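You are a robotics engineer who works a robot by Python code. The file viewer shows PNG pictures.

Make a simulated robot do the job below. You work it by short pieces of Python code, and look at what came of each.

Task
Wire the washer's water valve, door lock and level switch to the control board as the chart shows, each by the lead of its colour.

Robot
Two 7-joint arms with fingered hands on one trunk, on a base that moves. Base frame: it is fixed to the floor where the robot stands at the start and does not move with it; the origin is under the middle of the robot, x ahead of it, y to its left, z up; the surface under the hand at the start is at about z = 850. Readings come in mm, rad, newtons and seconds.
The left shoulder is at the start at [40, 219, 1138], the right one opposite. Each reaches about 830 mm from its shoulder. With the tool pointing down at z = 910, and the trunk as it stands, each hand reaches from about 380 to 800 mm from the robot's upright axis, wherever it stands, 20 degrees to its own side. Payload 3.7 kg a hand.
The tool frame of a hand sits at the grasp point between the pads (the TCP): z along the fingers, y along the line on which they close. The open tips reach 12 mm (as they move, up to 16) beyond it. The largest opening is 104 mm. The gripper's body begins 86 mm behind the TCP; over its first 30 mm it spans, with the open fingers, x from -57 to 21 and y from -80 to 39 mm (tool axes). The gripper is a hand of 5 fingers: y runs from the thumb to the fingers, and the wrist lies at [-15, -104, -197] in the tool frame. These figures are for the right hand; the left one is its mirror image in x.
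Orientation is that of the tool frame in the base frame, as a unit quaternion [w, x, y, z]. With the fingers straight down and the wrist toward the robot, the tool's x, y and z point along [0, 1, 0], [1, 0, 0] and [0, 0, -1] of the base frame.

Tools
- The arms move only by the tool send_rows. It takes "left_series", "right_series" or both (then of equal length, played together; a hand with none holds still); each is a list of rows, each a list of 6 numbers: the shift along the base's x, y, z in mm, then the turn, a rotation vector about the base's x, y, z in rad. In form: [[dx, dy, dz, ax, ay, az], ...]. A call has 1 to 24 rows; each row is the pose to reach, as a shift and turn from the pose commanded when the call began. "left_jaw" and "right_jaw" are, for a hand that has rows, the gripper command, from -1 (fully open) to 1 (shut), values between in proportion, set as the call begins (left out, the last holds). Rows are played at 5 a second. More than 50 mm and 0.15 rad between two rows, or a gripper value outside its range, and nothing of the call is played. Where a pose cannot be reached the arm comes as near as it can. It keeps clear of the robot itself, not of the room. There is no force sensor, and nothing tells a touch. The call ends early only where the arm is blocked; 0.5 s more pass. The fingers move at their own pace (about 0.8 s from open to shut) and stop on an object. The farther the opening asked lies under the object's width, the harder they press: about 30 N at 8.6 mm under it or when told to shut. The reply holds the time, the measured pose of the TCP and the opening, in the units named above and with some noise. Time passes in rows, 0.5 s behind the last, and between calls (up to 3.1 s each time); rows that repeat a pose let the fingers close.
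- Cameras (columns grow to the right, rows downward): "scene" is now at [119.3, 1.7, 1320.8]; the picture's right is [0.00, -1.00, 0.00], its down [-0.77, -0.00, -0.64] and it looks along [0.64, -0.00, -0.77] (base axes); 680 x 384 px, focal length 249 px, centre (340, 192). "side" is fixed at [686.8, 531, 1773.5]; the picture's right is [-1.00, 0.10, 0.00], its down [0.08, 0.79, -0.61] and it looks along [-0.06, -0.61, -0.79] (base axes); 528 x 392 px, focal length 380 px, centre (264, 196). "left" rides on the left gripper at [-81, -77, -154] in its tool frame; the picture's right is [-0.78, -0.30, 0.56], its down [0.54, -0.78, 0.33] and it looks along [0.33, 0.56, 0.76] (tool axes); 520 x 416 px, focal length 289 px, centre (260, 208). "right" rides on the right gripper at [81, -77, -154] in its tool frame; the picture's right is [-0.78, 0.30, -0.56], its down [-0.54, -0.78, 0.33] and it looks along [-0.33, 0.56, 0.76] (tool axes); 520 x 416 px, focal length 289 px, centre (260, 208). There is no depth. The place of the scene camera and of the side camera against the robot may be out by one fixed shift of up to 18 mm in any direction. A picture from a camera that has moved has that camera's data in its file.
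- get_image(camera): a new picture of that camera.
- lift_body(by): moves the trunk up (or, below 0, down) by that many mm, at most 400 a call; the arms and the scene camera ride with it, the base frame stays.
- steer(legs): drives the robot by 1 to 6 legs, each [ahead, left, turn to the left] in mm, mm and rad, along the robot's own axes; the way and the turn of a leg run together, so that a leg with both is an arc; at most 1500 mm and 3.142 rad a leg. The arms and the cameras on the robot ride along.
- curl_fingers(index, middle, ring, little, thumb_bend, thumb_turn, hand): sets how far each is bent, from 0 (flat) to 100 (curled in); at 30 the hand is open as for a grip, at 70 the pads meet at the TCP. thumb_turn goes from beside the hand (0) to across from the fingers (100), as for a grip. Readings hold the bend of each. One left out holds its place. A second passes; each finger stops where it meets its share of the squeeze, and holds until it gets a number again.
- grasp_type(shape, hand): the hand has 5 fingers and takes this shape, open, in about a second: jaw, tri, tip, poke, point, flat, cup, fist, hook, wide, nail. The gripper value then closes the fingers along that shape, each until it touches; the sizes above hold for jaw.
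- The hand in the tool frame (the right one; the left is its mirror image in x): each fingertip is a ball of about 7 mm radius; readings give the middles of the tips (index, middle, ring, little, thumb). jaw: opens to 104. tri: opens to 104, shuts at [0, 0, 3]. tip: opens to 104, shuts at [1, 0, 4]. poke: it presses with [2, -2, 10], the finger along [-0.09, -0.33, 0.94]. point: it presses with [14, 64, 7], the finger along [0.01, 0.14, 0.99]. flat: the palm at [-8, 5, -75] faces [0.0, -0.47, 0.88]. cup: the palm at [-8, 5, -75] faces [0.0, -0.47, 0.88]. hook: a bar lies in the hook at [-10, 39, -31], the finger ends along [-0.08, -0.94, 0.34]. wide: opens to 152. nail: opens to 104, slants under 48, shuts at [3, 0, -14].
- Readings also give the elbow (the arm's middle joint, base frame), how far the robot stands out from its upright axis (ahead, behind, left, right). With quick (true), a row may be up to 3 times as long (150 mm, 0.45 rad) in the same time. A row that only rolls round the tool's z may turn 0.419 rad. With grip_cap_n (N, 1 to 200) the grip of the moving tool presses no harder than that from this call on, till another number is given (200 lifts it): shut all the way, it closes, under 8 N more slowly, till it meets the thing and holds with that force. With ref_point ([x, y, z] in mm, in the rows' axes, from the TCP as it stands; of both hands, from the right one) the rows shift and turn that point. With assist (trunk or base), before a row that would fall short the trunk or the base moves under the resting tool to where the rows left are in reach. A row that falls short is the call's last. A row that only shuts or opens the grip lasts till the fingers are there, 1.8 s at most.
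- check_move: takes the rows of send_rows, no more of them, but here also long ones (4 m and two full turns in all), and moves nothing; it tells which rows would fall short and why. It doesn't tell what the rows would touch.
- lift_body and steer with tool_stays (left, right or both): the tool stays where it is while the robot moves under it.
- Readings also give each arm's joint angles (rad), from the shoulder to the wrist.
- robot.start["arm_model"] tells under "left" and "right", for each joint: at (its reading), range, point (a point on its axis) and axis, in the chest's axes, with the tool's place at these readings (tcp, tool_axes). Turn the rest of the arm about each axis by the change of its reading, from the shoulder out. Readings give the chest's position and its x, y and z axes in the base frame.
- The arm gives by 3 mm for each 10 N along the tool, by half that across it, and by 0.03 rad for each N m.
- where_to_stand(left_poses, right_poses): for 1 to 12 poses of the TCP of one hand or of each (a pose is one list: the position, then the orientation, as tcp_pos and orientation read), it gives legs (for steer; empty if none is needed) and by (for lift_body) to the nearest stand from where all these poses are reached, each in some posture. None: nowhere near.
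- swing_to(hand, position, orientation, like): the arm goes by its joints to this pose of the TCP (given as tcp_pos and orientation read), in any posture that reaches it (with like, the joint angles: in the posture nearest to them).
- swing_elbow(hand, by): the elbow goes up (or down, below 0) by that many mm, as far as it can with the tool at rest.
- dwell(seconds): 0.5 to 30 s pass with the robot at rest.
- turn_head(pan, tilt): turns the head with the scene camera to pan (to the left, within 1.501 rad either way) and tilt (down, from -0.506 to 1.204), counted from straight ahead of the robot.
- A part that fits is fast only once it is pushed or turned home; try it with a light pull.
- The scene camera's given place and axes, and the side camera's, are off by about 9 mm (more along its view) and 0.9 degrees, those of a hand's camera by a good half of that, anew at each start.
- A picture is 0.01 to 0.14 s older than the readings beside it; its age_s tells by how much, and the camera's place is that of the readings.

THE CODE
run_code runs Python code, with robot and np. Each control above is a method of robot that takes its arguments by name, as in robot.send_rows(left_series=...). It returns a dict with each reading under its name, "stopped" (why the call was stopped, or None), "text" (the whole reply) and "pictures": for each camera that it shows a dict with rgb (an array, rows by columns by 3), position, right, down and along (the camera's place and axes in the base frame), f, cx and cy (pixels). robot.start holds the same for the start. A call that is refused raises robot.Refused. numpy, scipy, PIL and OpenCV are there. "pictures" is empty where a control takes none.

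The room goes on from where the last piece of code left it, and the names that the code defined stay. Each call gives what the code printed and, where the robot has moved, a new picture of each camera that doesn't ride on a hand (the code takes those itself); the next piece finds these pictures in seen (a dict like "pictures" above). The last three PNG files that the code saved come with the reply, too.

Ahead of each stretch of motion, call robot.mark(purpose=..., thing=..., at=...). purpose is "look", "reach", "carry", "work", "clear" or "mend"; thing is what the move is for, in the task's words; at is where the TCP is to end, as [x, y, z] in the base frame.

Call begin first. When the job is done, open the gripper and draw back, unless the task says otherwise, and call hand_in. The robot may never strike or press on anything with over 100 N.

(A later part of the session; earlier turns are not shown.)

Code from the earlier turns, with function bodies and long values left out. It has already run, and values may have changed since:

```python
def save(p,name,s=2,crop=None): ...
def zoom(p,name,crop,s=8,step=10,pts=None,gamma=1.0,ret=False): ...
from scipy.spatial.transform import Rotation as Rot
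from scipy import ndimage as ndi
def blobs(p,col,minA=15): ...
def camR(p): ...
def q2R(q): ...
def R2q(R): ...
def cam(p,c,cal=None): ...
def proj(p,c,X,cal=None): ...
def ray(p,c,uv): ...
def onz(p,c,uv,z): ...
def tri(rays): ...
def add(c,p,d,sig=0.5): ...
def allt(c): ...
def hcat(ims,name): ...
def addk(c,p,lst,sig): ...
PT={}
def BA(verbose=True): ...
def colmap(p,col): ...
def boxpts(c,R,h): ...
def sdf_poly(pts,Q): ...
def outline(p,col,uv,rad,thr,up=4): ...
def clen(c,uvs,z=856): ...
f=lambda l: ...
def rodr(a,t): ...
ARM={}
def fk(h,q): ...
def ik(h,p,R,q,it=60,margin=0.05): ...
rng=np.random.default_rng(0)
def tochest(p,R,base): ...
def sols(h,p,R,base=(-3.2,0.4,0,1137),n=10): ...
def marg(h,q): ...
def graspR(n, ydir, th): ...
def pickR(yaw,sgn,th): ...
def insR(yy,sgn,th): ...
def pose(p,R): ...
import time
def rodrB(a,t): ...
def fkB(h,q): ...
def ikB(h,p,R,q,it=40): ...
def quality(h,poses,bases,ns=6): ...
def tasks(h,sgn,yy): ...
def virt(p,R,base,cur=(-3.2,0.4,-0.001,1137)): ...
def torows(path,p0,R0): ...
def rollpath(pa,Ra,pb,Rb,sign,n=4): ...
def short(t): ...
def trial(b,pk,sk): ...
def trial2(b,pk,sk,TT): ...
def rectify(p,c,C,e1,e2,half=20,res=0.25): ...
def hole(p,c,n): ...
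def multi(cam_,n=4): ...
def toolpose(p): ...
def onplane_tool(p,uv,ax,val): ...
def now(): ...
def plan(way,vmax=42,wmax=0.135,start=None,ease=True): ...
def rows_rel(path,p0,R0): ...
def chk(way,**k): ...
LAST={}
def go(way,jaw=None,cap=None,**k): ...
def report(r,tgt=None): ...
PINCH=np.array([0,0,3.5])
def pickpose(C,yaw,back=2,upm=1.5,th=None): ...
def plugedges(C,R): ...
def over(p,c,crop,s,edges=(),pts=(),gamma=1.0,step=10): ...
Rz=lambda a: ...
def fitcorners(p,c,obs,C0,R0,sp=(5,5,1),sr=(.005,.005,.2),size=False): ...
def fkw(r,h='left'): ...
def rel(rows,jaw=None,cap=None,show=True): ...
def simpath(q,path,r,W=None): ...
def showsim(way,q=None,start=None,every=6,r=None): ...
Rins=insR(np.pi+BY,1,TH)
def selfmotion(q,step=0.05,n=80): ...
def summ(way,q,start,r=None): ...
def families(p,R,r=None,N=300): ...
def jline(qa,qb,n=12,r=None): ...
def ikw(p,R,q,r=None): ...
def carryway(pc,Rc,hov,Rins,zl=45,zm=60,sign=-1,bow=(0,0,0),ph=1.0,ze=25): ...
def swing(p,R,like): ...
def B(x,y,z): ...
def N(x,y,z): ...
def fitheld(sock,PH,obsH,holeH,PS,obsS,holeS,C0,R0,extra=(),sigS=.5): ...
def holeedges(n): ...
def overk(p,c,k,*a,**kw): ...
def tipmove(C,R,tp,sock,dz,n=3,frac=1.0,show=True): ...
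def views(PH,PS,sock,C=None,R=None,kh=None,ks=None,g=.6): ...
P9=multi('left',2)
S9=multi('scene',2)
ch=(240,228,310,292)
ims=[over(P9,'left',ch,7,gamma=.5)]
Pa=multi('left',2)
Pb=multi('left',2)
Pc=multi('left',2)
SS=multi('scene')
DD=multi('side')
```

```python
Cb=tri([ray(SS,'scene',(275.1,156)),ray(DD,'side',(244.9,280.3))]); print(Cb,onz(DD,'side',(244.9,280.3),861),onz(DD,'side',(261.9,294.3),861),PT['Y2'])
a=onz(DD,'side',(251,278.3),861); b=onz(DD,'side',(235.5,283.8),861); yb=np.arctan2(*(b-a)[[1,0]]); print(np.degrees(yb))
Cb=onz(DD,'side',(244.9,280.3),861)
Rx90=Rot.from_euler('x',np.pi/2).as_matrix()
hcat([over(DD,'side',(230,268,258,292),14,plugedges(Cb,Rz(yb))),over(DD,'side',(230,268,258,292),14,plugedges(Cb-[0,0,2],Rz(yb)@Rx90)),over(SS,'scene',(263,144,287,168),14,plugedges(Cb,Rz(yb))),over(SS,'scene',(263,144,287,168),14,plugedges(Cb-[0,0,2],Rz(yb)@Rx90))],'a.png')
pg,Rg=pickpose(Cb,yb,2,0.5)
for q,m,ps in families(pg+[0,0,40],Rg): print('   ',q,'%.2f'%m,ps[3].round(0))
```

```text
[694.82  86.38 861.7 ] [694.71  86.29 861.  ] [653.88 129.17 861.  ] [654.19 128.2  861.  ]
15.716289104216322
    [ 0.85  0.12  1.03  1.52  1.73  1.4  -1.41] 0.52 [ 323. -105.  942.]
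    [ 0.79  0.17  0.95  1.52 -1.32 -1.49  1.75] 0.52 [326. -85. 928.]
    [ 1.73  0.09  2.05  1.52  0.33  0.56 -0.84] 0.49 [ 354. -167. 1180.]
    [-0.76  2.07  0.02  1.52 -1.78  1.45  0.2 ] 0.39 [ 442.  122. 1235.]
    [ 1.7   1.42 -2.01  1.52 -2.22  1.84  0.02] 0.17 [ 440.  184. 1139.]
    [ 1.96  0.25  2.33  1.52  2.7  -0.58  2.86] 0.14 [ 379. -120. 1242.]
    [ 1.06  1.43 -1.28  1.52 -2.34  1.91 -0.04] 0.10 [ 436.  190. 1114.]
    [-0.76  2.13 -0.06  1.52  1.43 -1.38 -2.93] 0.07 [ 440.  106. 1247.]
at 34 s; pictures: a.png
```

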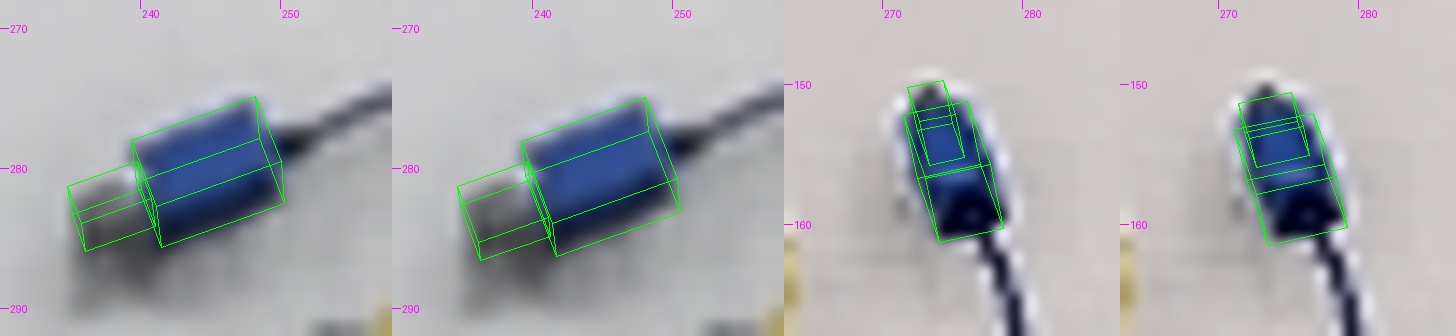

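```python
pc,Rc=now(); qn=np.array(LAST['left_joint angles'])
ret=[(pc+[0,18,8],Rc),(pc+[0,50,60],Rc)]
print(summ(ret,qn,(pc,Rc)))
st,path=plan(ret,start=(pc,Rc),vmax=15); qr=simpath(qn,path,LAST)[-1][0]
for yw in (16,20):
    pg,Rg=pickpose(Cb,np.radians(yw),2,0.5)
    q0,ok=ikw(pg+[0,0,45],Rg,[-0.76,2.13,-0.06,1.52,1.43,-1.38,-2.9])
    for q in selfmotion(q0,-.15,8)[::-2]+selfmotion(q0,.15,8)[2::2]:
        print(yw,q,*summ([(pg,Rg)],q,(pg+[0,0,45],Rg)))
jline(qr,q0,10)
```

```text
('ok', 'minm 0.09 endm 0.09 dq 0.06', 'minelb 974', 'q', array([-0.98,  0.6 ,  1.41,  2.07,  2.45, -1.91, -2.39]), 'elb', array([195., 347., 996.]))
16 [-0.75  2.    0.1   1.52  1.29 -1.54 -2.97] ok minm 0.06 endm 0.10 dq 0.07 minelb 1205 q [-0.95  2.02  0.17  1.46  1.31 -1.44 -2.9 ] elb [ 451.  117. 1205.]
16 [-0.74  2.14 -0.07  1.52  1.43 -1.39 -2.94] ok minm 0.09 endm 0.12 dq 0.07 minelb 1224 q [-0.93  2.13  0.02  1.46  1.43 -1.32 -2.88] elb [ 449.   91. 1224.]
16 [-0.78  2.28 -0.2   1.52  1.59 -1.23 -2.93] ok minm 0.10 endm 0.14 dq 0.06 minelb 1241 q [-0.95  2.26 -0.13  1.46  1.57 -1.18 -2.87] elb [ 445.   56. 1241.]
16 [-0.83  2.42 -0.33  1.52  1.75 -1.08 -2.94] ok minm 0.08 endm 0.12 dq 0.05 minelb 1250 q [-0.99  2.4  -0.27  1.46  1.73 -1.03 -2.88] elb [ 438.   18. 1250.]
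16 [-0.88  2.51 -0.41  1.52  1.87 -0.97 -2.97] ok minm 0.05 endm 0.08 dq 0.05 minelb 1252 q [-1.02  2.49 -0.36  1.46  1.85 -0.93 -2.91] elb [ 431.   -9. 1252.]
20 [-0.85  1.96  0.25  1.46  1.28 -1.62 -2.97] ok minm 0.06 endm 0.10 dq 0.06 minelb 1192 q [-1.04  2.    0.3   1.41  1.32 -1.51 -2.9 ] elb [ 453.  117. 1192.]
20 [-0.8   2.08  0.06  1.46  1.42 -1.49 -2.94] ok minm 0.08 endm 0.12 dq 0.07 minelb 1211 q [-0.99  2.1   0.13  1.41  1.43 -1.41 -2.88] elb [ 452.   95. 1211.]
20 [-0.82  2.29 -0.17  1.46  1.65 -1.27 -2.93] ok minm 0.09 endm 0.13 dq 0.06 minelb 1235 q [-0.99  2.27 -0.1   1.41  1.64 -1.21 -2.88] elb [ 446.   49. 1235.]
20 [-0.87  2.42 -0.3   1.46  1.82 -1.12 -2.96] ok minm 0.07 endm 0.10 dq 0.05 minelb 1244 q [-1.02  2.4  -0.24  1.41  1.81 -1.07 -2.9 ] elb [ 439.   13. 1244.]
tcp [344.  76. 982.] nose [-0.07 -0.05 -1.  ] elb [195. 347. 996.] wr [ 446.  235. 1101.] cam [ 409.  253. 1000.]
tcp [369.  49. 958.] nose [-0.05  0.03 -1.  ] elb [ 242.  340. 1009.] wr [ 481.  191. 1090.] cam [449. 219. 990.]
tcp [390.  26. 930.] nose [-0.01  0.13 -0.99] elb [ 286.  328. 1026.] wr [ 508.  144. 1078.] cam [483. 184. 981.]
tcp [409.  10. 899.] nose [ 0.07  0.23 -0.97] elb [ 326.  311. 1046.] wr [ 527.   99. 1067.] cam [512. 152. 973.]
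tcp [429.   2. 869.] nose [ 0.17  0.34 -0.92] elb [ 361.  289. 1070.] wr [ 541.   57. 1055.] cam [538. 122. 967.]
tcp [453.   4. 842.] nose [ 0.3   0.44 -0.85] elb [ 391.  263. 1096.] wr [ 550.   22. 1043.] cam [563.  98. 966.]
tcp [485.  15. 823.] nose [ 0.45  0.5  -0.74] elb [ 414.  234. 1124.] wr [ 557.   -6. 1034.] cam [588.  77. 971.]
tcp [526.  33. 816.] nose [ 0.61  0.54 -0.59] elb [ 432.  202. 1154.] wr [ 565.  -27. 1028.] cam [614.  59. 983.]
tcp [576.  54. 826.] nose [ 0.75  0.52 -0.41] elb [ 442.  168. 1185.] wr [ 575.  -42. 1029.] cam [ 640.   42. 1005.]
tcp [632.  73. 857.] nose [ 0.87  0.46 -0.21] elb [ 445.  133. 1215.] wr [ 587.  -52. 1037.] cam [ 666.   24. 1037.]
tcp [691.  85. 909.] nose [0.94 0.34 0.  ] elb [ 442.   98. 1245.] wr [ 601.  -59. 1056.] cam [ 688.    2. 1081.]
at 34 s; pictures: none, as the robot has not moved
```

```python
pg,Rg=pickpose(Cb,np.radians(17),2,0.5)
def arc(a,Ra,b,Rb,zm=40,bow=(0,0,0),ph=1.0,sign=0,n=6):
    rv=Rot.from_matrix(Rb@Ra.T).as_rotvec(); an=np.linalg.norm(rv); ax=rv/an
    if sign and np.sign(ax[2])!=sign: ax=-ax; an=2*np.pi-an
    return [(a+(b-a)*t+(np.array([0,0,zm])+bow)*max(np.sin(np.pi*t),0)**.7,Rot.from_rotvec(ax*an*t**ph).as_matrix()@Ra) for t in np.linspace(0,1,n+1)[1:]]
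for zm in (40,90):
  for bow in [(0,0,0),(0,60,0)]:
    for ph in (0.7,1,1.6):
        w=ret+arc(*ret[-1],pg+[0,0,60],Rg,zm,bow,ph)+[(pg,Rg)]; print(zm,bow,ph,*summ(w,qn,(pc,Rc)))
w=ret+arc(*ret[-1],pg+[0,0,60],Rg,50,(0,30,0),1)+[(pg,Rg)]
o=showsim(w,every=4); print(chk(w))
```

```text
40 (0, 0, 0) 0.7 FAIL minm 0.03 endm 0.13 dq 1.61 minelb 974 q [-0.95  2.2  -0.04  1.45  1.51 -1.26 -2.87] elb [ 448.   73. 1231.]
40 (0, 0, 0) 1 FAIL minm 0.03 endm 0.13 dq 1.84 minelb 974 q [-0.95  2.24 -0.1   1.45  1.56 -1.21 -2.87] elb [ 446.   61. 1237.]
40 (0, 0, 0) 1.6 FAIL minm 0.03 endm 0.13 dq 1.56 minelb 974 q [-0.96  2.27 -0.12  1.45  1.59 -1.19 -2.87] elb [ 445.   55. 1239.]
40 (0, 60, 0) 0.7 FAIL minm 0.03 endm 0.13 dq 1.65 minelb 974 q [-0.95  2.23 -0.09  1.45  1.55 -1.22 -2.87] elb [ 447.   63. 1236.]
40 (0, 60, 0) 1 FAIL minm 0.03 endm 0.13 dq 1.84 minelb 974 q [-0.95  2.15  0.01  1.45  1.46 -1.31 -2.87] elb [ 449.   84. 1225.]
40 (0, 60, 0) 1.6 FAIL minm 0.03 endm 0.13 dq 2.00 minelb 974 q [-0.96  2.26 -0.12  1.45  1.59 -1.19 -2.87] elb [ 445.   55. 1239.]
90 (0, 0, 0) 0.7 FAIL minm 0.03 endm 0.13 dq 1.59 minelb 974 q [-0.95  2.15  0.01  1.45  1.46 -1.31 -2.88] elb [ 450.   86. 1225.]
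90 (0, 0, 0) 1 FAIL minm 0.03 endm 0.13 dq 1.84 minelb 974 q [-0.96  2.27 -0.13  1.45  1.6  -1.18 -2.87] elb [ 445.   52. 1240.]
90 (0, 0, 0) 1.6 FAIL minm 0.03 endm 0.12 dq 1.93 minelb 974 q [-0.95  2.12  0.04  1.45  1.43 -1.34 -2.88] elb [ 450.   92. 1221.]
90 (0, 60, 0) 0.7 FAIL minm 0.03 endm 0.13 dq 1.68 minelb 974 q [-0.95  2.14  0.02  1.45  1.45 -1.32 -2.88] elb [ 450.   87. 1224.]
90 (0, 60, 0) 1 FAIL minm 0.03 endm 0.13 dq 1.52 minelb 974 q [-0.96  2.28 -0.14  1.45  1.61 -1.17 -2.87] elb [ 445.   50. 1241.]
90 (0, 60, 0) 1.6 FAIL minm 0.03 endm 0.13 dq 1.90 minelb 974 q [-0.96  2.29 -0.15  1.45  1.62 -1.16 -2.87] elb [ 444.   48. 1242.]
tcp [344.  39. 927.] q [-0.89  0.58  1.18  2.09  2.27 -1.81 -2.47] m 0.19  elb [196. 333. 973.] wr [ 446.  198. 1046.] cam [409. 216. 945.]
tcp [344.  70. 972.] q [-0.96  0.59  1.37  2.07  2.41 -1.9  -2.41] m 0.11  elb [194. 344. 991.] wr [ 446.  229. 1091.] cam [409. 248. 990.]
tcp [359.  86. 994.] q [-1.01  0.71  1.48  2.03  2.43 -1.98 -2.39] m 0.03  elb [ 225.  350. 1017.] wr [ 463.  226. 1135.] cam [ 436.  256. 1034.]
tcp [ 398.   95. 1003.] q [-1.12  0.88  1.53  1.95  2.36 -1.98 -2.47] m 0.03 FAIL elb [ 266.  349. 1057.] wr [ 495.  200. 1163.] cam [ 485.  250. 1070.]
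tcp [ 428.  101. 1006.] q [-1.12  0.99  1.51  1.93  2.23 -1.98 -2.5 ] m 0.03 FAIL elb [ 296.  338. 1069.] wr [ 510.  166. 1175.] cam [ 522.  239. 1099.]
tcp [ 459.  106. 1008.] q [-1.12  1.08  1.47  1.9   2.08 -1.98 -2.57] m 0.03 FAIL elb [ 321.  325. 1080.] wr [ 523.  136. 1178.] cam [ 555.  221. 1125.]
tcp [ 489.  109. 1006.] q [-1.12  1.17  1.41  1.86  1.91 -1.98 -2.67] m 0.03 FAIL elb [ 342.  311. 1090.] wr [ 538.  109. 1174.] cam [ 583.  200. 1144.]
tcp [ 519.  110. 1003.] q [-1.12  1.13  1.43  1.94  1.8  -1.98 -2.77] m 0.03 FAIL elb [ 334.  317. 1086.] wr [ 519.  107. 1175.] cam [ 608.  175. 1158.]
tcp [549. 110. 996.] q [-1.12  1.21  1.37  1.88  1.61 -1.98 -2.9 ] m 0.03 FAIL elb [ 352.  303. 1094.] wr [ 535.   86. 1167.] cam [ 628.  147. 1166.]
tcp [580. 109. 987.] q [-1.12  1.29  1.3   1.84  1.43 -1.98 -2.97] m 0.03 FAIL elb [ 370.  288. 1104.] wr [ 545.   59. 1157.] cam [ 645.  118. 1166.]
tcp [610. 106. 976.] q [-1.12  1.48  1.64  1.75  1.38 -1.98 -2.97] m 0.03 FAIL elb [ 405.  248. 1137.] wr [ 540.   32. 1283.] cam [ 659.   87. 1159.]
tcp [641. 100. 961.] q [-1.12  1.56  1.55  1.72  1.2  -1.98 -2.97] m 0.03 FAIL elb [ 417.  230. 1145.] wr [ 546.   -4. 1268.] cam [ 671.   56. 1143.]
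tcp [679.  89. 942.] q [-0.59  2.33 -0.33  1.54  1.76 -1.23 -2.97] m 0.03 FAIL elb [ 414.   82. 1306.] wr [ 597.  -39. 1112.] cam [ 687.   21. 1120.]
tcp [691.  85. 906.] q [-0.79  2.23 -0.14  1.5   1.54 -1.3  -2.92] m 0.08  elb [ 438.   82. 1260.] wr [ 594.  -54. 1052.] cam [ 684.    2. 1077.]
tcp [691.  85. 864.] q [-0.95  2.22 -0.07  1.45  1.53 -1.24 -2.87] m 0.13  elb [ 447.   69. 1234.] wr [ 594.  -54. 1010.] cam [ 684.    2. 1035.]
(20, 'left hand would fall short: row 5, 6, 7, 8, 9, 10, 11, 12, 13, 14, 15, 16, 17, 18, 19, 20 (row 5: joint 1, 6 at its end (1 is at the shoulder); short by 4.0 mm and 0.017 rad; another posture of the arm reaches the last pose; with assist the robot looks for a place from which the rows are in reach) | ')
at 34 s; pictures: scene, side
```

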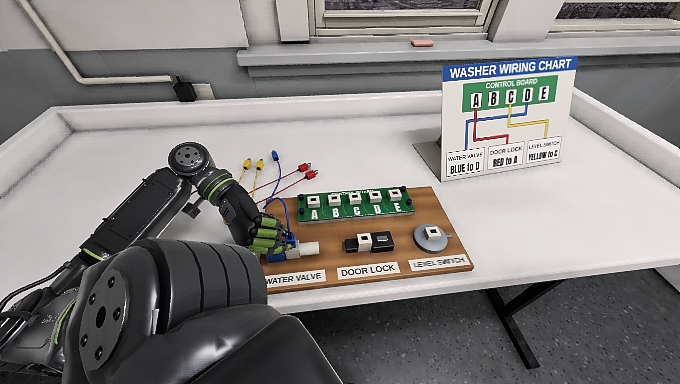

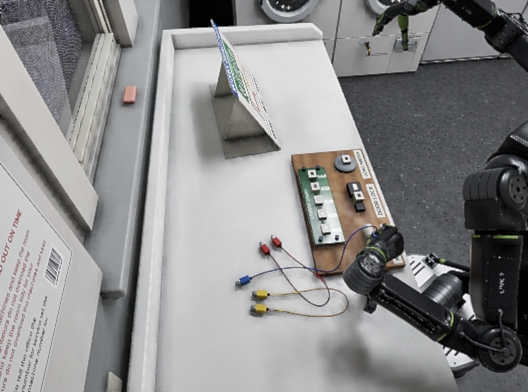

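```python
for n,C,yw in [('R2',PT['R2'],-60.5),('R1',PT['R1'],-60),('Y2',PT['Y2'],-8),('Y1',PT['Y1'],-8),('Yd',np.array([570,80,861]),40)]:
    p_,R_=pickpose(C,np.radians(yw),2,.5); print(n)
    for q,m,ps in families(p_,R_): 
        if m>0.08: print('   ',q,'%.2f'%m,ps[3].round(0))
```

```text
R2
    [ 1.48  1.87 -1.99  2.16  0.28 -1.    2.6 ] 0.35 [ 361.  300. 1137.]
    [-0.17  0.35  0.76  2.16  0.18 -1.37  1.21] 0.35 [225. 164. 847.]
    [ 1.77  0.09  2.2   2.16 -0.31 -1.09 -1.12] 0.35 [ 352. -168. 1189.]
    [-0.49  2.22 -0.65  2.16  0.01 -0.86 -2.59] 0.35 [ 416.  127. 1292.]
    [ 0.52 -0.12  1.23  2.16 -0.08 -1.42  0.31] 0.28 [217. -79. 867.]
R1
    [-0.05  0.33  0.87  2.04  0.2  -1.36  1.03] 0.47 [241. 133. 844.]
    [ 1.56  0.07  2.03  2.04 -0.37 -1.14 -0.84] 0.47 [ 351. -173. 1128.]
    [ 1.44  1.88 -1.94  2.04  0.33 -0.88  2.55] 0.46 [ 359.  302. 1142.]
    [-0.48  2.21 -0.71  2.04 -0.05 -0.75 -2.54] 0.36 [ 416.  132. 1290.]
    [ 0.93 -0.07  1.55  2.04 -0.21 -1.35 -0.13] 0.33 [ 281. -147.  949.]
    [1.75 0.18 2.15 2.04 2.76 1.06 2.06] 0.10 [ 373. -148. 1184.]
    [-0.66  0.86  0.7   2.04 -2.77  1.12 -1.32] 0.10 [293. 295. 974.]
Y2
    [ 0.33  0.16  1.    1.92 -0.7  -1.43  1.38] 0.56 [261.  10. 849.]
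    [-0.12  1.92 -0.7   1.92 -2.32  1.25  0.23] 0.54 [ 412.  211. 1234.]
    [ 1.64  0.1   2.06  1.92 -0.62 -0.31 -0.09] 0.50 [ 357. -168. 1150.]
    [ 0.56  0.04  1.18  1.92  2.32  1.24 -1.97] 0.44 [265. -62. 876.]
    [ 0.59  1.78 -1.2   1.92 -2.44  1.43  0.04] 0.43 [ 396.  256. 1182.]
    [ 1.8   0.2   2.19  1.92 -0.05 -0.24 -0.81] 0.38 [ 375. -143. 1197.]
    [ 1.19 -0.05  1.7   1.92 -0.97 -0.7   0.66] 0.35 [ 309. -176. 1018.]
    [-0.51  2.16 -0.58  1.92  0.92 -1.01 -2.69] 0.31 [ 422.  136. 1277.]
    [ 1.94  0.31  2.29  1.92  0.53 -0.29 -1.52] 0.28 [ 391. -108. 1235.]
    [ 2.04  0.39  2.35  1.92 -2.38  0.37  1.28] 0.21 [ 400.  -79. 1256.]
    [1.7  0.14 2.12 1.92 2.71 0.27 2.8 ] 0.15 [ 365. -159. 1171.]
    [-0.89  1.19  0.67  1.92 -2.74  1.68 -0.37] 0.13 [ 355.  292. 1060.]
Y1
    [ 0.33  0.2   1.11  1.9  -0.62 -1.39  1.3 ] 0.60 [271.  23. 851.]
    [ 1.52  0.16  1.98  1.9  -0.69 -0.45  0.03] 0.57 [ 372. -153. 1117.]
    [ 0.01  1.96 -0.91  1.9  -2.36  1.13  0.22] 0.50 [ 401.  222. 1245.]
    [ 0.63  0.09  1.32  1.9   2.37  1.16 -2.12] 0.49 [288. -66. 889.]
    [ 1.8   0.31  2.16  1.9  -0.12 -0.31 -0.81] 0.41 [ 398. -115. 1196.]
    [ 0.77  1.85 -1.43  1.9  -2.47  1.33 -0.  ] 0.40 [ 379.  276. 1190.]
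    [-0.47  2.17 -0.74  1.9   0.86 -0.89 -2.65] 0.35 [ 418.  140. 1283.]
    [ 1.58  1.89 -2.02  1.9  -2.59  1.47 -0.21] 0.27 [ 356.  304. 1129.]
    [ 2.16  0.58  2.34  1.9  -2.42  0.47  1.13] 0.23 [ 420.  -16. 1272.]
    [ 1.91  1.95 -2.22  1.9   0.47 -1.54  2.81] 0.19 [ 343.  311. 1093.]
    [1.68 0.24 2.08 1.9  2.7  0.35 2.77] 0.16 [ 387. -135. 1163.]
Yd
    [ 1.69 -0.08  2.14  1.68  0.37  0.83 -0.46] 0.32 [ 311. -201. 1167.]
    [ 0.79 -0.11  1.07  1.68  1.5   1.64 -1.06] 0.29 [ 256. -136.  922.]
    [ 0.8  -0.12  1.08  1.68 -1.66 -1.63  2.08] 0.28 [ 256. -138.  924.]
    [-0.91  2.17  0.07  1.68 -1.41  1.53  0.7 ] 0.24 [ 447.   81. 1235.]
    [-0.91  2.16  0.08  1.68  1.72 -1.54 -2.44] 0.24 [ 447.   84. 1233.]
at 34 s; pictures: none, as the robot has not moved
```

```python
HP=np.array([[0,0,4,8],[0,22,4,8],[0,-22,4,9],[0,35,-25,10],[0,-38,-25,12],[12,5,-30,9],[28,35,-36,9],[28,3,-36,9],[45,30,-50,9],[45,20,-75,15],[-10,20,-75,16],[0,-40,-70,20],[15,-20,-110,40],[-81,-77,-160,30],[-45,-80,-170,22]],float)
def bodypts(q,r=None):
    r=LAST if r is None else r
    A=np.array(r['chest axes']).T; c=np.array(r['chest position'])
    p,R,ps,_=fkB('left',q); p=c+p@A.T; R=A@R; ps=c+ps@A.T
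    hp=p[:,None]+np.einsum('nij,kj->nki',R,HP[:,:3])
    ap=np.stack([ps[:,3],(ps[:,3]+ps[:,5])/2,ps[:,5],ps[:,6],(ps[:,3]+ps[:,1])/2],1)
    return p,R,np.concatenate([hp,ap],1),np.r_[HP[:,3],60,48,52,45,55]
def boxd(X,lo,hi):
    d=np.maximum(np.array(lo)-X,X-np.array(hi)); return np.linalg.norm(np.maximum(d,0),axis=-1)+np.minimum(d.max(-1),0)
def densify(P,step=15):
    P=np.array(P,float); return np.vstack([np.linspace(a,b,max(2,int(np.linalg.norm(b-a)/step)+1)) for a,b in zip(P,P[1:])])
CAB=[densify([(341,20,905),(341,20,937),(350,20,975),(390,25,975),(440,50,910),(480,65,875)])]
def clear(X,rad):
    d=np.minimum(boxd(X,(235,-1200,700),(950,800,852)),boxd(X,(300,-320,700),(500,65,904)))
    d=np.minimum(d,boxd(X,(260,-352,700),(515,95,871)))
    d=np.minimum(d,boxd(X,(560,-850,800),(780,-345,1115))); d=np.minimum(d,boxd(X,(900,-1200,700),(1200,800,2000)))
    dc=np.full(X.shape[:-1],1e3)
    if CAB:
        from scipy.spatial import cKDTree
        dc=cKDTree(np.vstack(CAB)).query(X.reshape(-1,3))[0].reshape(X.shape[:-1])-3
    return d-rad,dc-rad
def jcost(Qs,nseg=14,held=False,wantc=25,wantk=20,detail=False):
    # Qs: N x K x 7 knots
    N_,K,_=Qs.shape; t=np.linspace(0,1,nseg+1)[:-1]
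    q=np.concatenate([Qs[:,k,None]+(Qs[:,k+1]-Qs[:,k])[:,None]*t[None,:,None] for k in range(K-1)]+[Qs[:,-1:]],1); M=q.shape[1]
    p,R,X,rad=bodypts(q.reshape(-1,7))
    if held:
        X=np.concatenate([X,(p+R@np.array([-.79*26,0,.62*26+3]))[:,None]],1); rad=np.r_[rad,8]
    d,dc=clear(X,rad); d=d.min(1).reshape(N_,M); dc=dc.min(1).reshape(N_,M); p=p.reshape(N_,M,3); R=R.reshape(N_,M,3,3)
    Lp=np.linalg.norm(np.diff(p,axis=1),axis=2).sum(1)
    La=np.arccos(np.clip((np.einsum('nmij,nmij->nm',R[:,1:],R[:,:-1])-1)/2,-1,1)).sum(1)
    lo,hi=ARM['left']['rng'].T; mg=np.minimum(Qs-lo,hi-Qs).min(2)
    wc=np.minimum(wantc,np.minimum(d[:,:1]+np.arange(M)*6,d[:,-1:]+np.arange(M)[::-1]*6)); wk=np.minimum(wantk,np.minimum(dc[:,:1]+np.arange(M)*4,dc[:,-1:]+np.arange(M)[::-1]*4))
    c=Lp+100*La+30*np.abs(np.diff(Qs,axis=1)).max(2).sum(1)+8*np.maximum(wc-d,0).sum(1)+3*np.maximum(wk-dc,0).sum(1)+3000*np.maximum(.1-mg,0).sum(1)
    if detail: return dict(cost=c[0],L=Lp[0],rot=np.degrees(La[0]),clear=d[0].min(),cable=dc[0].min(),zmax=p[0,:,2].max()),p[0],d[0],dc[0]
    return c
def via(qa,qb,k=1,it=40,N_=160,**kw):
    mu=np.array([qa+(qb-qa)*(i+1)/(k+1) for i in range(k)]); sd=np.full(mu.shape,.35); best=(1e9,None)
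    for i in range(it):
        Z=mu+sd*rng.standard_normal((N_,)+mu.shape); Z[0]=mu
        Qs=np.concatenate([np.tile(qa,(N_,1,1)),Z,np.tile(qb,(N_,1,1))],1); c=jcost(Qs,nseg=10,**kw); e=np.argsort(c)[:20]
        if c[e[0]]<best[0]: best=(c[e[0]],Qs[e[0]])
        mu=Z[e].mean(0); sd=.6*sd+.4*(Z[e].std(0)*1.15+.003)
    return best[1]
def showj(Qs,**kw):
    info,p,d,dc=jcost(np.array(Qs)[None],nseg=6,detail=True,**kw); print({k:round(float(v)) for k,v in info.items()})
    print(np.array(Qs)); print(np.c_[p,d,dc].round(0))
ret=[(pc+[0,18,8],Rc),(pc+[0,45,45],Rc)]
st,path=plan(ret,start=(pc,Rc),vmax=15); qr=simpath(qn,path,LAST)[-1][0]
qB,ok=ikw(pg+[0,0,50],Rg,[-0.76,2.18,-0.1,1.52,1.48,-1.33,-2.93])
t=time.time(); Qs=via(qr,qB); print(time.time()-t); showj(Qs)
qD,ok=ikw(PT['D']+[0,0,55]-Rins@PINCH,Rins,[-0.1,1.35,0.2,1.7,2.35,-1.35,-2.4])
showj([qB,qD],held=True)
```

```text
3.568790912628174
{'cost': 819, 'L': 427, 'rot': 123, 'clear': 26, 'cable': 21, 'zmax': 967}
[[-0.96  0.59  1.36  2.07  2.4  -1.9  -2.42]
 [-1.    1.58  1.04  0.91  2.1  -1.89 -2.89]
 [-0.75  2.19 -0.11  1.51  1.5  -1.36 -2.94]]
[[344.  71. 967.  50.  36.]
 [399.  73. 957.  41.  24.]
 [453.  73. 948.  33.  21.]
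 [504.  72. 941.  26.  40.]
 [553.  70. 938.  35.  67.]
 [599.  69. 941.  73. 104.]
 [642.  67. 953.  85. 141.]
 [646.  49. 927.  57. 130.]
 [651.  41. 908.  38. 124.]
 [659.  42. 898.  27. 120.]
 [670.  51. 895.  26. 117.]
 [680.  65. 901.  35. 118.]
 [690.  85. 914.  50. 128.]]
{'cost': 2106, 'L': 399, 'rot': 115, 'clear': -23, 'cable': 62, 'zmax': 960}
[[-0.75  2.19 -0.11  1.51  1.5  -1.36 -2.94]
 [-0.03  1.34  0.11  1.69  2.36 -1.33 -2.44]]
[[ 690.   85.  914.   50.  128.]
 [ 652.   72.  883.   14.   86.]
 [ 612.   38.  861.  -12.   63.]
 [ 573.  -12.  856.  -23.   62.]
 [ 535.  -70.  871.  -13.   78.]
 [ 499. -127.  906.  -13.  104.]
 [ 465. -175.  960.   21.  104.]]
at 34 s; pictures: none, as the robot has not moved
```

```python
def fkW(q,r=None):
    r=LAST if r is None else r
    A=np.array(r['chest axes']).T; p,R,_,_=fk('left',q); return np.array(r['chest position'])+A@p,A@R
def simB(q0,Ps,Rs,r=None,nit=2):
    # batch min-norm tracking; Ps N x M x 3 (world)
    r=LAST if r is None else r
    A=np.array(r['chest axes']).T; c=np.array(r['chest position']); lo,hi=ARM['left']['rng'].T
    N_,M,_=Ps.shape; q=np.tile(q0,(N_,1)); out=np.zeros((N_,M,7)); err=np.zeros((N_,M))
    Pc=(Ps-c)@A; Rc_=A.T@Rs
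    for m in range(M):
        for k in range(nit):
            pp,RR,ps,as_=fkB('left',q)
            e=np.c_[(Pc[:,m]-pp)/300,Rot.from_matrix(Rc_[:,m]@RR.transpose(0,2,1)).as_rotvec()]
            J=np.concatenate([np.cross(as_,pp[:,None]-ps)/300,as_],2).transpose(0,2,1)
            dq=(J.transpose(0,2,1)@np.linalg.solve(J@J.transpose(0,2,1)+5e-4*np.eye(6),e[:,:,None]))[:,:,0]
            q=q+dq*np.minimum(1,.4/np.abs(dq).max(1,keepdims=True))
        out[:,m]=q; err[:,m]=np.linalg.norm(e,axis=1)
    return out,err
def bez(a,Ra,b,Rb,Z,M,sign=0):
    # Z: N x K x 6 offsets (mm, rad) on a sine basis
    rv=Rot.from_matrix(Rb@Ra.T).as_rotvec(); an=np.linalg.norm(rv); ax=rv/max(an,1e-9)
    if sign and np.sign(ax[2])!=sign: ax=-ax; an=2*np.pi-an
    t=np.linspace(0,1,M+1)[1:]; K=Z.shape[1]; Bs=np.array([np.sin(np.pi*(k+1)*t)/(k+1) for k in range(K)])
    O=np.einsum('nkd,km->nmd',Z,Bs); Ps=a+(b-a)*t[:,None]+O[...,:3]
    R0=Rot.from_rotvec(ax*an*t[:,None]).as_matrix()@Ra
    Rs=Rot.from_rotvec(O[...,3:].reshape(-1,3)).as_matrix().reshape(len(Z),M,3,3)@R0
    return Ps,Rs
def rcost(q0,a,Ra,b,Rb,Z,tail,M=28,sign=0,held=False,wantc=25,wantk=30,qgoal=None,wq=0,wm=.12,zmax=1100,detail=False):
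    Ps,Rs=bez(a,Ra,b,Rb,Z,M,sign); N_=len(Z)
    if tail:
        Ps=np.concatenate([Ps,np.tile([x[0] for x in tail],(N_,1,1))],1); Rs=np.concatenate([Rs,np.tile([x[1] for x in tail],(N_,1,1,1))],1)
    q,err=simB(q0,Ps,Rs); MM=q.shape[1]
    p,R,X,rad=bodypts(q.reshape(-1,7))
    if held: X=np.concatenate([X,(p+R@np.array([-.79*26,0,.62*26+3]))[:,None]],1); rad=np.r_[rad,8]
    d,dc=clear(X,rad); de=d[:,len(HP):len(HP)+5].min(1).reshape(N_,MM); d=d.min(1).reshape(N_,MM)[:,:M]; dc=dc.min(1).reshape(N_,MM)[:,:M]
    Pf=np.concatenate([np.tile(a,(N_,1,1)),Ps[:,:M]],1); Rf=np.concatenate([np.tile(Ra,(N_,1,1,1)),Rs[:,:M]],1)
    Lp=np.linalg.norm(np.diff(Pf,axis=1),axis=2).sum(1); La=np.arccos(np.clip((np.einsum('nmij,nmij->nm',Rf[:,1:],Rf[:,:-1])-1)/2,-1,1)).sum(1)
    lo,hi=ARM['left']['rng'].T; mg=np.minimum(q-lo,hi-q).min(2); m0=min(wm,marg('left',q0))
    ar=np.arange(M)
    wc=np.minimum(wantc,np.minimum(d[:,:1]+ar*4,d[:,-1:]+ar[::-1]*4)); wk=np.minimum(wantk,np.minimum(dc[:,:1]+ar*3,dc[:,-1:]+ar[::-1]*3))
    Lq=np.linalg.norm(np.diff(q,axis=1),axis=2)
    c=Lp+100*La+25*Lq.sum(1)+5*np.maximum(wc-d,0).sum(1)+5*np.maximum(35-de,0).sum(1)+2*np.maximum(wk-dc,0).sum(1)+600*np.maximum(np.minimum(wm,m0+np.arange(MM)*.01)-mg,0).sum(1)+3000*np.maximum(err-.01,0).sum(1)+np.maximum(Ps[...,2]-zmax,0).sum(1)
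    if qgoal is not None: c=c+wq*np.linalg.norm(q[:,-1]-qgoal,axis=1)
    if detail: return dict(cost=c[0],L=Lp[0],rot=np.degrees(La[0]),clear=d[0].min(),arm=de[0].min(),cable=dc[0].min(),m=mg[0].min(),mend=mg[0,-1],err=err[0].max()),Ps[0],Rs[0],q[0],d[0],dc[0]
    return c
def rplan(q0,a,Ra,b,Rb,tail=(),K=3,it=30,N_=160,Z0=None,s0=1.,**kw):
    mu=np.zeros((K,6)) if Z0 is None else Z0.copy(); sd=np.tile([60,60,50,.4,.4,.4],(K,1))*s0; best=(1e18,None)
    for i in range(it):
        Z=mu+sd*rng.standard_normal((N_,K,6)); Z[0]=mu
        c=rcost(q0,a,Ra,b,Rb,Z,tail,**kw); e=np.argsort(c)[:18]
        if c[e[0]]<best[0]: best=(c[e[0]],Z[e[0]].copy())
        new=Z[e].mean(0); sd=.65*sd+.35*np.sqrt(((Z[e]-mu)**2).mean(0)); mu=new
    info,Ps,Rs,q,d,dc=rcost(q0,a,Ra,b,Rb,best[1][None],tail,detail=True,**kw)
    print({k:round(float(v),2) for k,v in info.items()}); M=len(d)
    for i in list(range(2,M,4))+[M-1]: print('  ',Ps[i].round(0),q[i],'clr %.0f cab %.0f'%(d[i],dc[i]),'elb',bodypts(q[i][None])[2][0,len(HP)].round(0))
    print('   end',q[-1])
    return [(Ps[i],Rs[i]) for i in range(M)],q[M-1],best[1]
t=time.time()
tail=[(pg+[0,0,z],Rg) for z in (35,20,0)]
wB,qe,Zb=rplan(qr,*ret[-1],pg+[0,0,50],Rg,tail,it=40); print(time.time()-t)
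print(chk(ret+wB+tail))
```

```text
{'cost': 839.21, 'L': 450.72, 'rot': 131.42, 'clear': 36.27, 'arm': 78.56, 'cable': 2.13, 'm': 0.06, 'mend': 0.13, 'err': 0.01}
   [443.   0. 958.] [-0.78  0.9   1.1   1.8   2.32 -1.73 -2.5 ] clr 42 cab 5 elb [ 294.  312. 1002.]
   [540. -47. 947.] [-0.59  1.26  0.73  1.39  2.39 -1.64 -2.65] clr 37 cab 89 elb [ 381.  264. 1062.]
   [582. -38. 936.] [-0.61  1.62  0.38  1.12  2.58 -1.66 -2.8 ] clr 59 cab 122 elb [ 424.  217. 1148.]
   [593. -18. 927.] [-0.68  1.84  0.31  1.13  2.43 -1.66 -2.79] clr 61 cab 114 elb [ 437.  175. 1196.]
   [608. -13. 921.] [-0.73  2.06  0.22  1.3   2.16 -1.56 -2.7 ] clr 51 cab 113 elb [ 440.  123. 1240.]
   [639.   7. 917.] [-0.82  2.22  0.13  1.4   1.89 -1.48 -2.7 ] clr 49 cab 116 elb [ 439.   75. 1258.]
   [680.  66. 915.] [-0.78  2.21 -0.05  1.48  1.59 -1.39 -2.88] clr 51 cab 118 elb [ 438.   84. 1259.]
   [691.  85. 914.] [-0.75  2.19 -0.11  1.51  1.5  -1.35 -2.94] clr 50 cab 128 elb [ 437.   94. 1260.]
   end [-0.95  2.18 -0.03  1.45  1.49 -1.28 -2.87]
11.877536296844482
(26, 'every row is in reach | ')
at 34 s; pictures: scene, side
```

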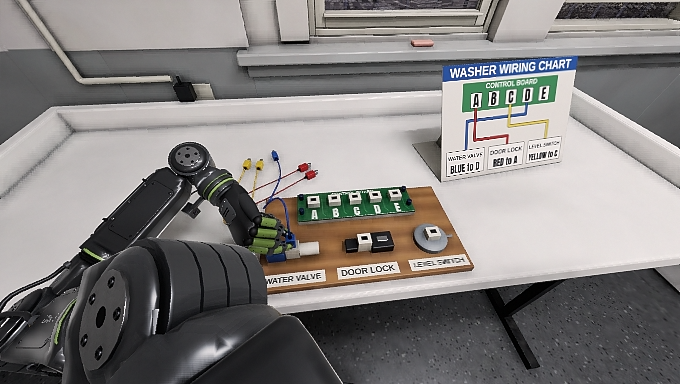

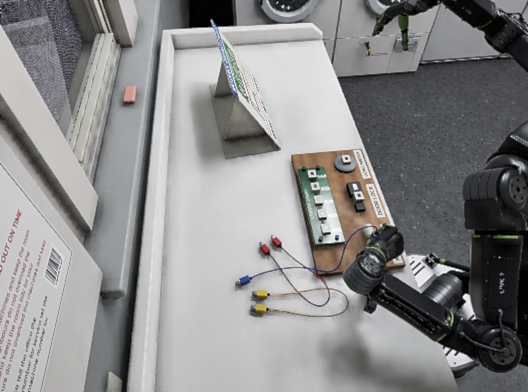

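```python
HH=multi('left',2)
save(HH,'a.png',1.6)
zoom(SS,'b.png',(240,150,330,260),8); zoom(DD,'c.png',(235,205,400,300),9)
```

```text
at 34 s; pictures: a.png, b.png, c.png
```

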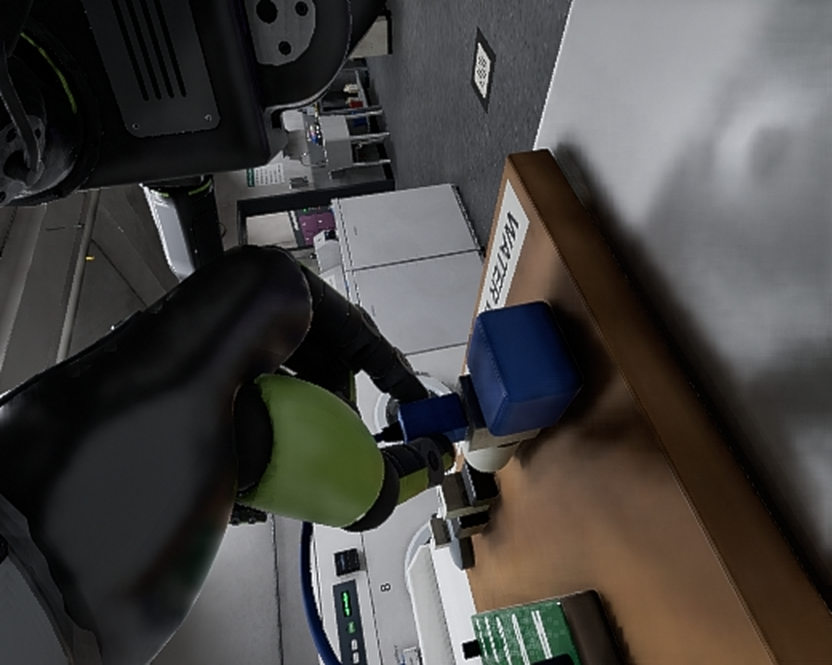

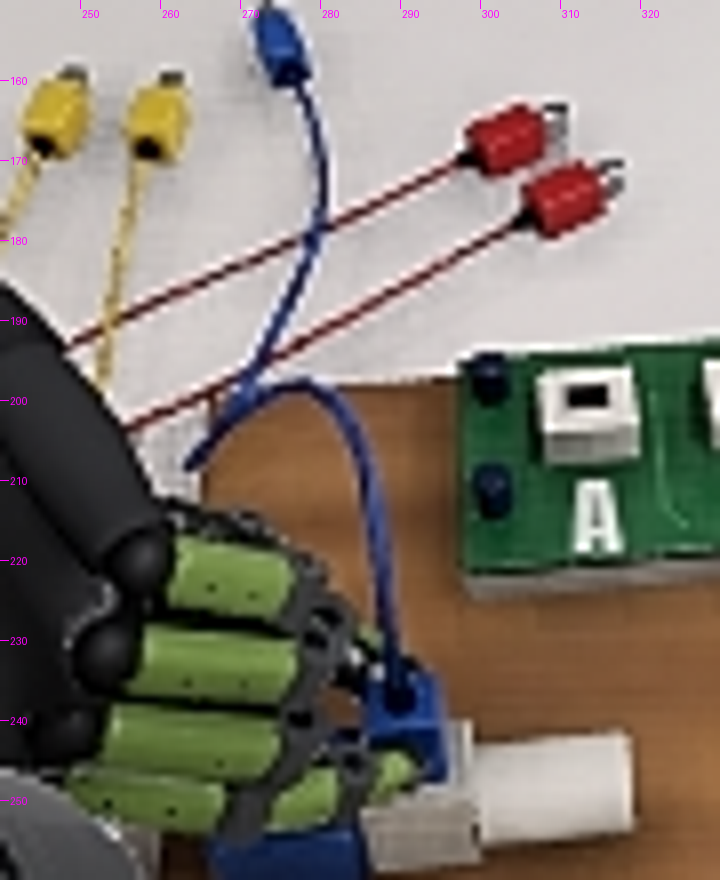

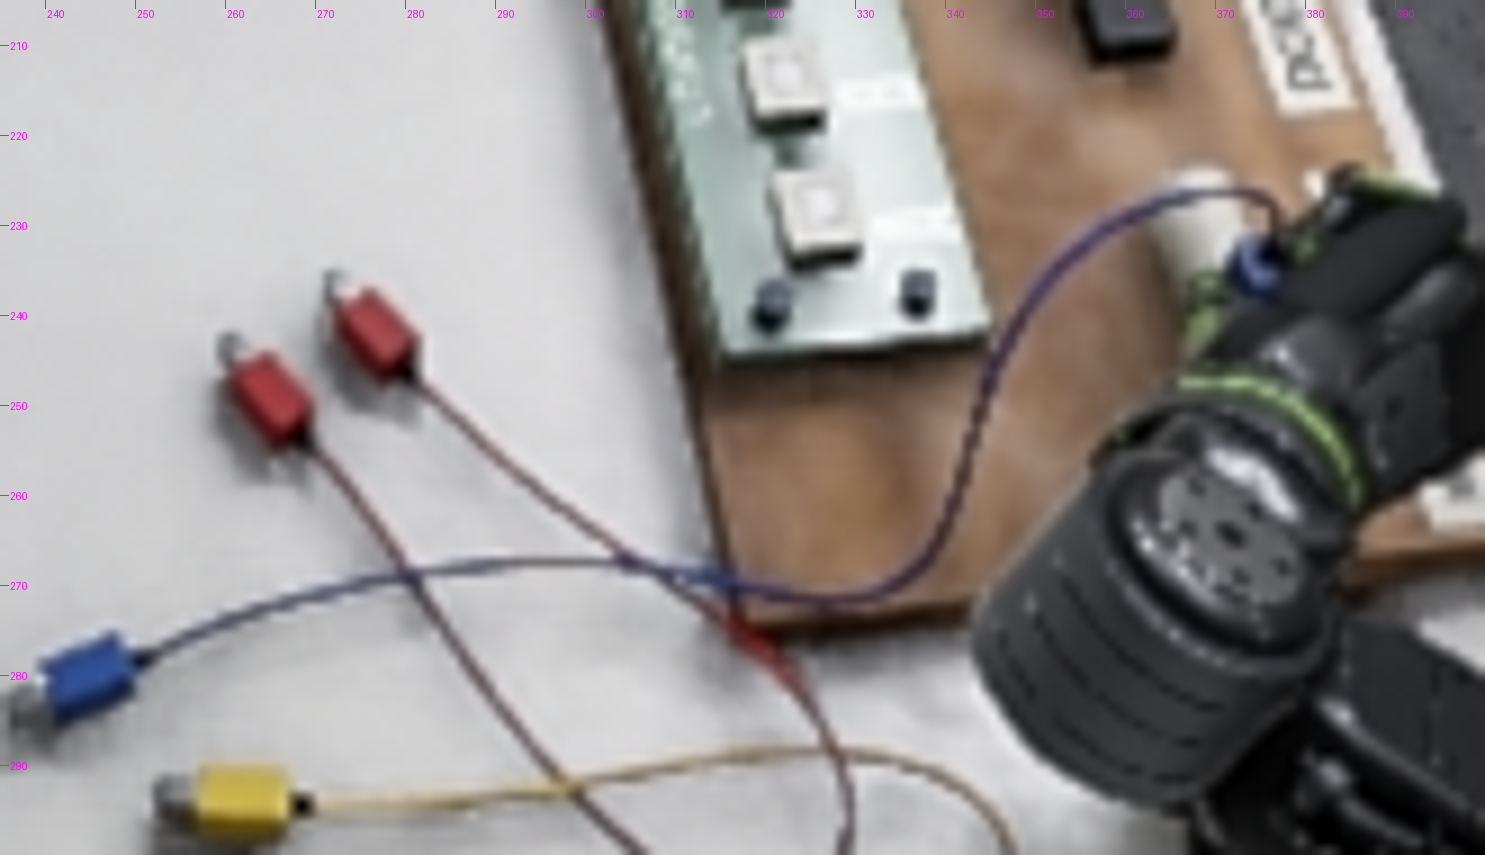

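```python
def cable3d(pa,ca,la,pb,cb,lb):
    a=densify(la,1.0); b=densify(lb,1.0)
    ra=[ray(pa,ca,u) for u in a]; rb=[ray(pb,cb,u) for u in b]
    da=np.array([x[1] for x in ra]); db=np.array([x[1] for x in rb]); base=rb[0][0]-ra[0][0]
    n=np.cross(da[:,None],db[None]); Cm=np.abs(n@base)/np.linalg.norm(n,axis=2)
    Dm=np.full((len(a)+1,len(b)+1),1e9); Dm[0,0]=0
    for i in range(len(a)):
        for j in range(len(b)): Dm[i+1,j+1]=Cm[i,j]+min(Dm[i,j],Dm[i,j+1]+.3,Dm[i+1,j]+.3)
    i,j=len(a),len(b); out=[]
    while i>0 and j>0:
        out.append(tri([ra[i-1],rb[j-1]])); k=np.argmin([Dm[i-1,j-1],Dm[i-1,j]+.3,Dm[i,j-1]+.3]); i,j=[(i-1,j-1),(i-1,j),(i,j-1)][k]
    return ndi.uniform_filter1d(np.array(out[::-1]),9,axis=0,mode='nearest')
sc=lambda l,s,x0,y0:[(u/s+x0,v/s+y0) for u,v in l]
cb=cable3d(SS,'scene',sc([(398,690),(385,580),(370,470),(345,405),(300,383),(255,400),(215,435),(188,468),(225,425),(265,360),(305,270),(322,190),(315,120),(295,78)],8,240,150),
 DD,'side',sc([(1275,235),(1262,200),(1210,190),(1130,210),(1050,275),(1000,350),(970,450),(940,545),(890,590),(820,602),(720,580),(600,563),(480,565),(380,582),(260,610),(150,655)],9,235,205))
print(cb[::12].round(0))
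CAB=[np.vstack([densify([(341,20,905),(341,20,935)],8),cb[::2]])]
ret=[(pc+[0,18,8],Rc),(pc+[0,45,42],Rc)]
st,path=plan(ret,start=(pc,Rc),vmax=15); qr=simpath(qn,path,LAST)[-1][0]
import inspect
src_w=2
def rcostK(*a,**k): return rcost(*a,**k)
_clear=clear
def clear(X,rad):
    d,dc=_clear(X,rad); return d,np.where(dc<22,22-(22-dc)*4,dc)
Z0=np.zeros((3,6)); Z0[:,1]=40; Z0[0,2]=30
wB,qe,Zb=rplan(qr,*ret[-1],pg+[0,0,50],Rg,tail,it=50,M=32,Z0=Z0,wantk=25)
print(chk(ret+wB+tail))
```

```text
[[341.  19. 939.]
 [352.  20. 960.]
 [372.  22. 971.]
 [397.  30. 974.]
 [419.  41. 960.]
 [434.  57. 943.]
 [443.  75. 920.]
 [454.  89. 894.]
 [478.  90. 876.]
 [503.  81. 873.]
 [530.  73. 872.]
 [559.  67. 870.]
 [588.  65. 867.]
 [618.  66. 862.]
 [649.  70. 859.]]
{'cost': 847.28, 'L': 412.11, 'rot': 156.77, 'clear': 36.17, 'arm': 78.88, 'cable': 25.21, 'm': 0.06, 'mend': 0.13, 'err': 0.01}
   [399.  75. 981.] [-0.93  0.69  1.4   1.92  2.38 -1.89 -2.43] clr 66 cab 25 elb [225. 340. 998.]
   [471.  72. 984.] [-0.88  0.85  1.33  1.66  2.37 -1.86 -2.47] clr 67 cab 30 elb [ 274.  328. 1010.]
   [535.  54. 959.] [-0.77  1.05  1.08  1.31  2.42 -1.85 -2.59] clr 51 cab 62 elb [ 331.  300. 1030.]
   [583.  30. 926.] [-0.62  1.33  0.66  1.02  2.47 -1.83 -2.77] clr 54 cab 53 elb [ 391.  258. 1079.]
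   [612.  16. 907.] [-0.67  1.7   0.32  1.01  2.45 -1.67 -2.86] clr 41 cab 51 elb [ 430.  203. 1164.]
   [629.  20. 907.] [-0.77  2.01  0.22  1.19  2.16 -1.56 -2.7 ] clr 37 cab 40 elb [ 443.  132. 1225.]
   [651.  42. 913.] [-0.87  2.21  0.11  1.32  1.9  -1.52 -2.68] clr 46 cab 34 elb [ 443.   72. 1247.]
   [682.  76. 915.] [-0.8   2.21 -0.05  1.47  1.59 -1.4  -2.88] clr 51 cab 44 elb [ 439.   82. 1257.]
   [691.  85. 914.] [-0.75  2.19 -0.11  1.51  1.5  -1.35 -2.94] clr 50 cab 46 elb [ 437.   94. 1260.]
   end [-0.95  2.18 -0.03  1.45  1.49 -1.28 -2.87]
(28, 'every row is in reach | ')
at 34 s; pictures: scene, side
```

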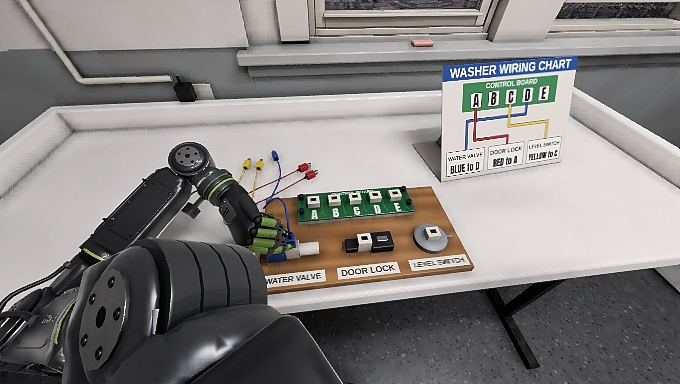

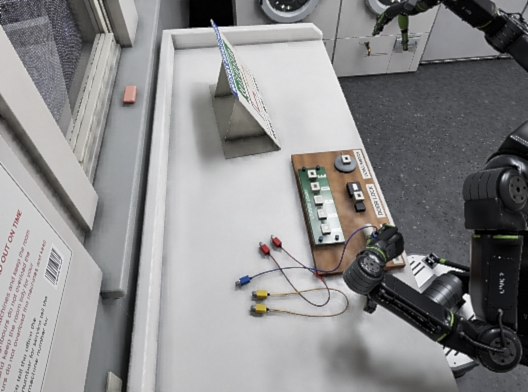

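```python
robot.mark(purpose='clear',thing='blue plug seated in the water valve',at=[float(v) for v in ret[-1][0]])
r=rel([[0,0,-1]],jaw=0.42)
robot.mark(purpose='reach',thing='second plug of the blue lead',at=[float(v) for v in pg])
r=go(ret+wB,vmax=40,wmax=.135)
H1=multi('left',3); SS=multi('scene',3); DD=multi('side',3)
save(H1,'a.png',2)
tp,Rt=toolpose(H1); tips=[tp+Rt@np.array(LAST['left_fingertips'][i]) for i in (0,4)]
hcat([over(H1,'left',(215,235,315,325),8,plugedges(Cb,Rz(yb)),tips),over(H1,'left',(215,235,315,325),8)],'b.png')
zoom(SS,'c.png',(250,190,330,270),10)
```

```text
tcp [344.14  24.9  922.64] | read [342.5, 25.5, 923.8] w 17.6 q [-0.876, 0.586, 1.15, 2.112, 2.255, -1.773, -2.456] elbow [200.2, 331.0, 968.9] tips [-0.3, 15.0, 4.0] [-2.2, -15.7, 3.1] chest [-59.2, -19.9, 1138.7] t 35.0
tcp [688.97  86.95 913.87] err [-1.77  1.88 -0.39] rot [0.02 0.31 0.02] | read [691.4, 87.4, 913.5] w 31.3 q [-0.7, 2.091, -0.035, 1.527, 1.401, -1.457, -2.951] elbow [437.9, 118.7, 1244.4] tips [-0.9, 22.1, 4.0] [0.2, -22.6, 3.0] chest [-59.6, -21.0, 1138.1] t 42.4
at 42 s; pictures: scene, side, a.png, b.png, c.png
```

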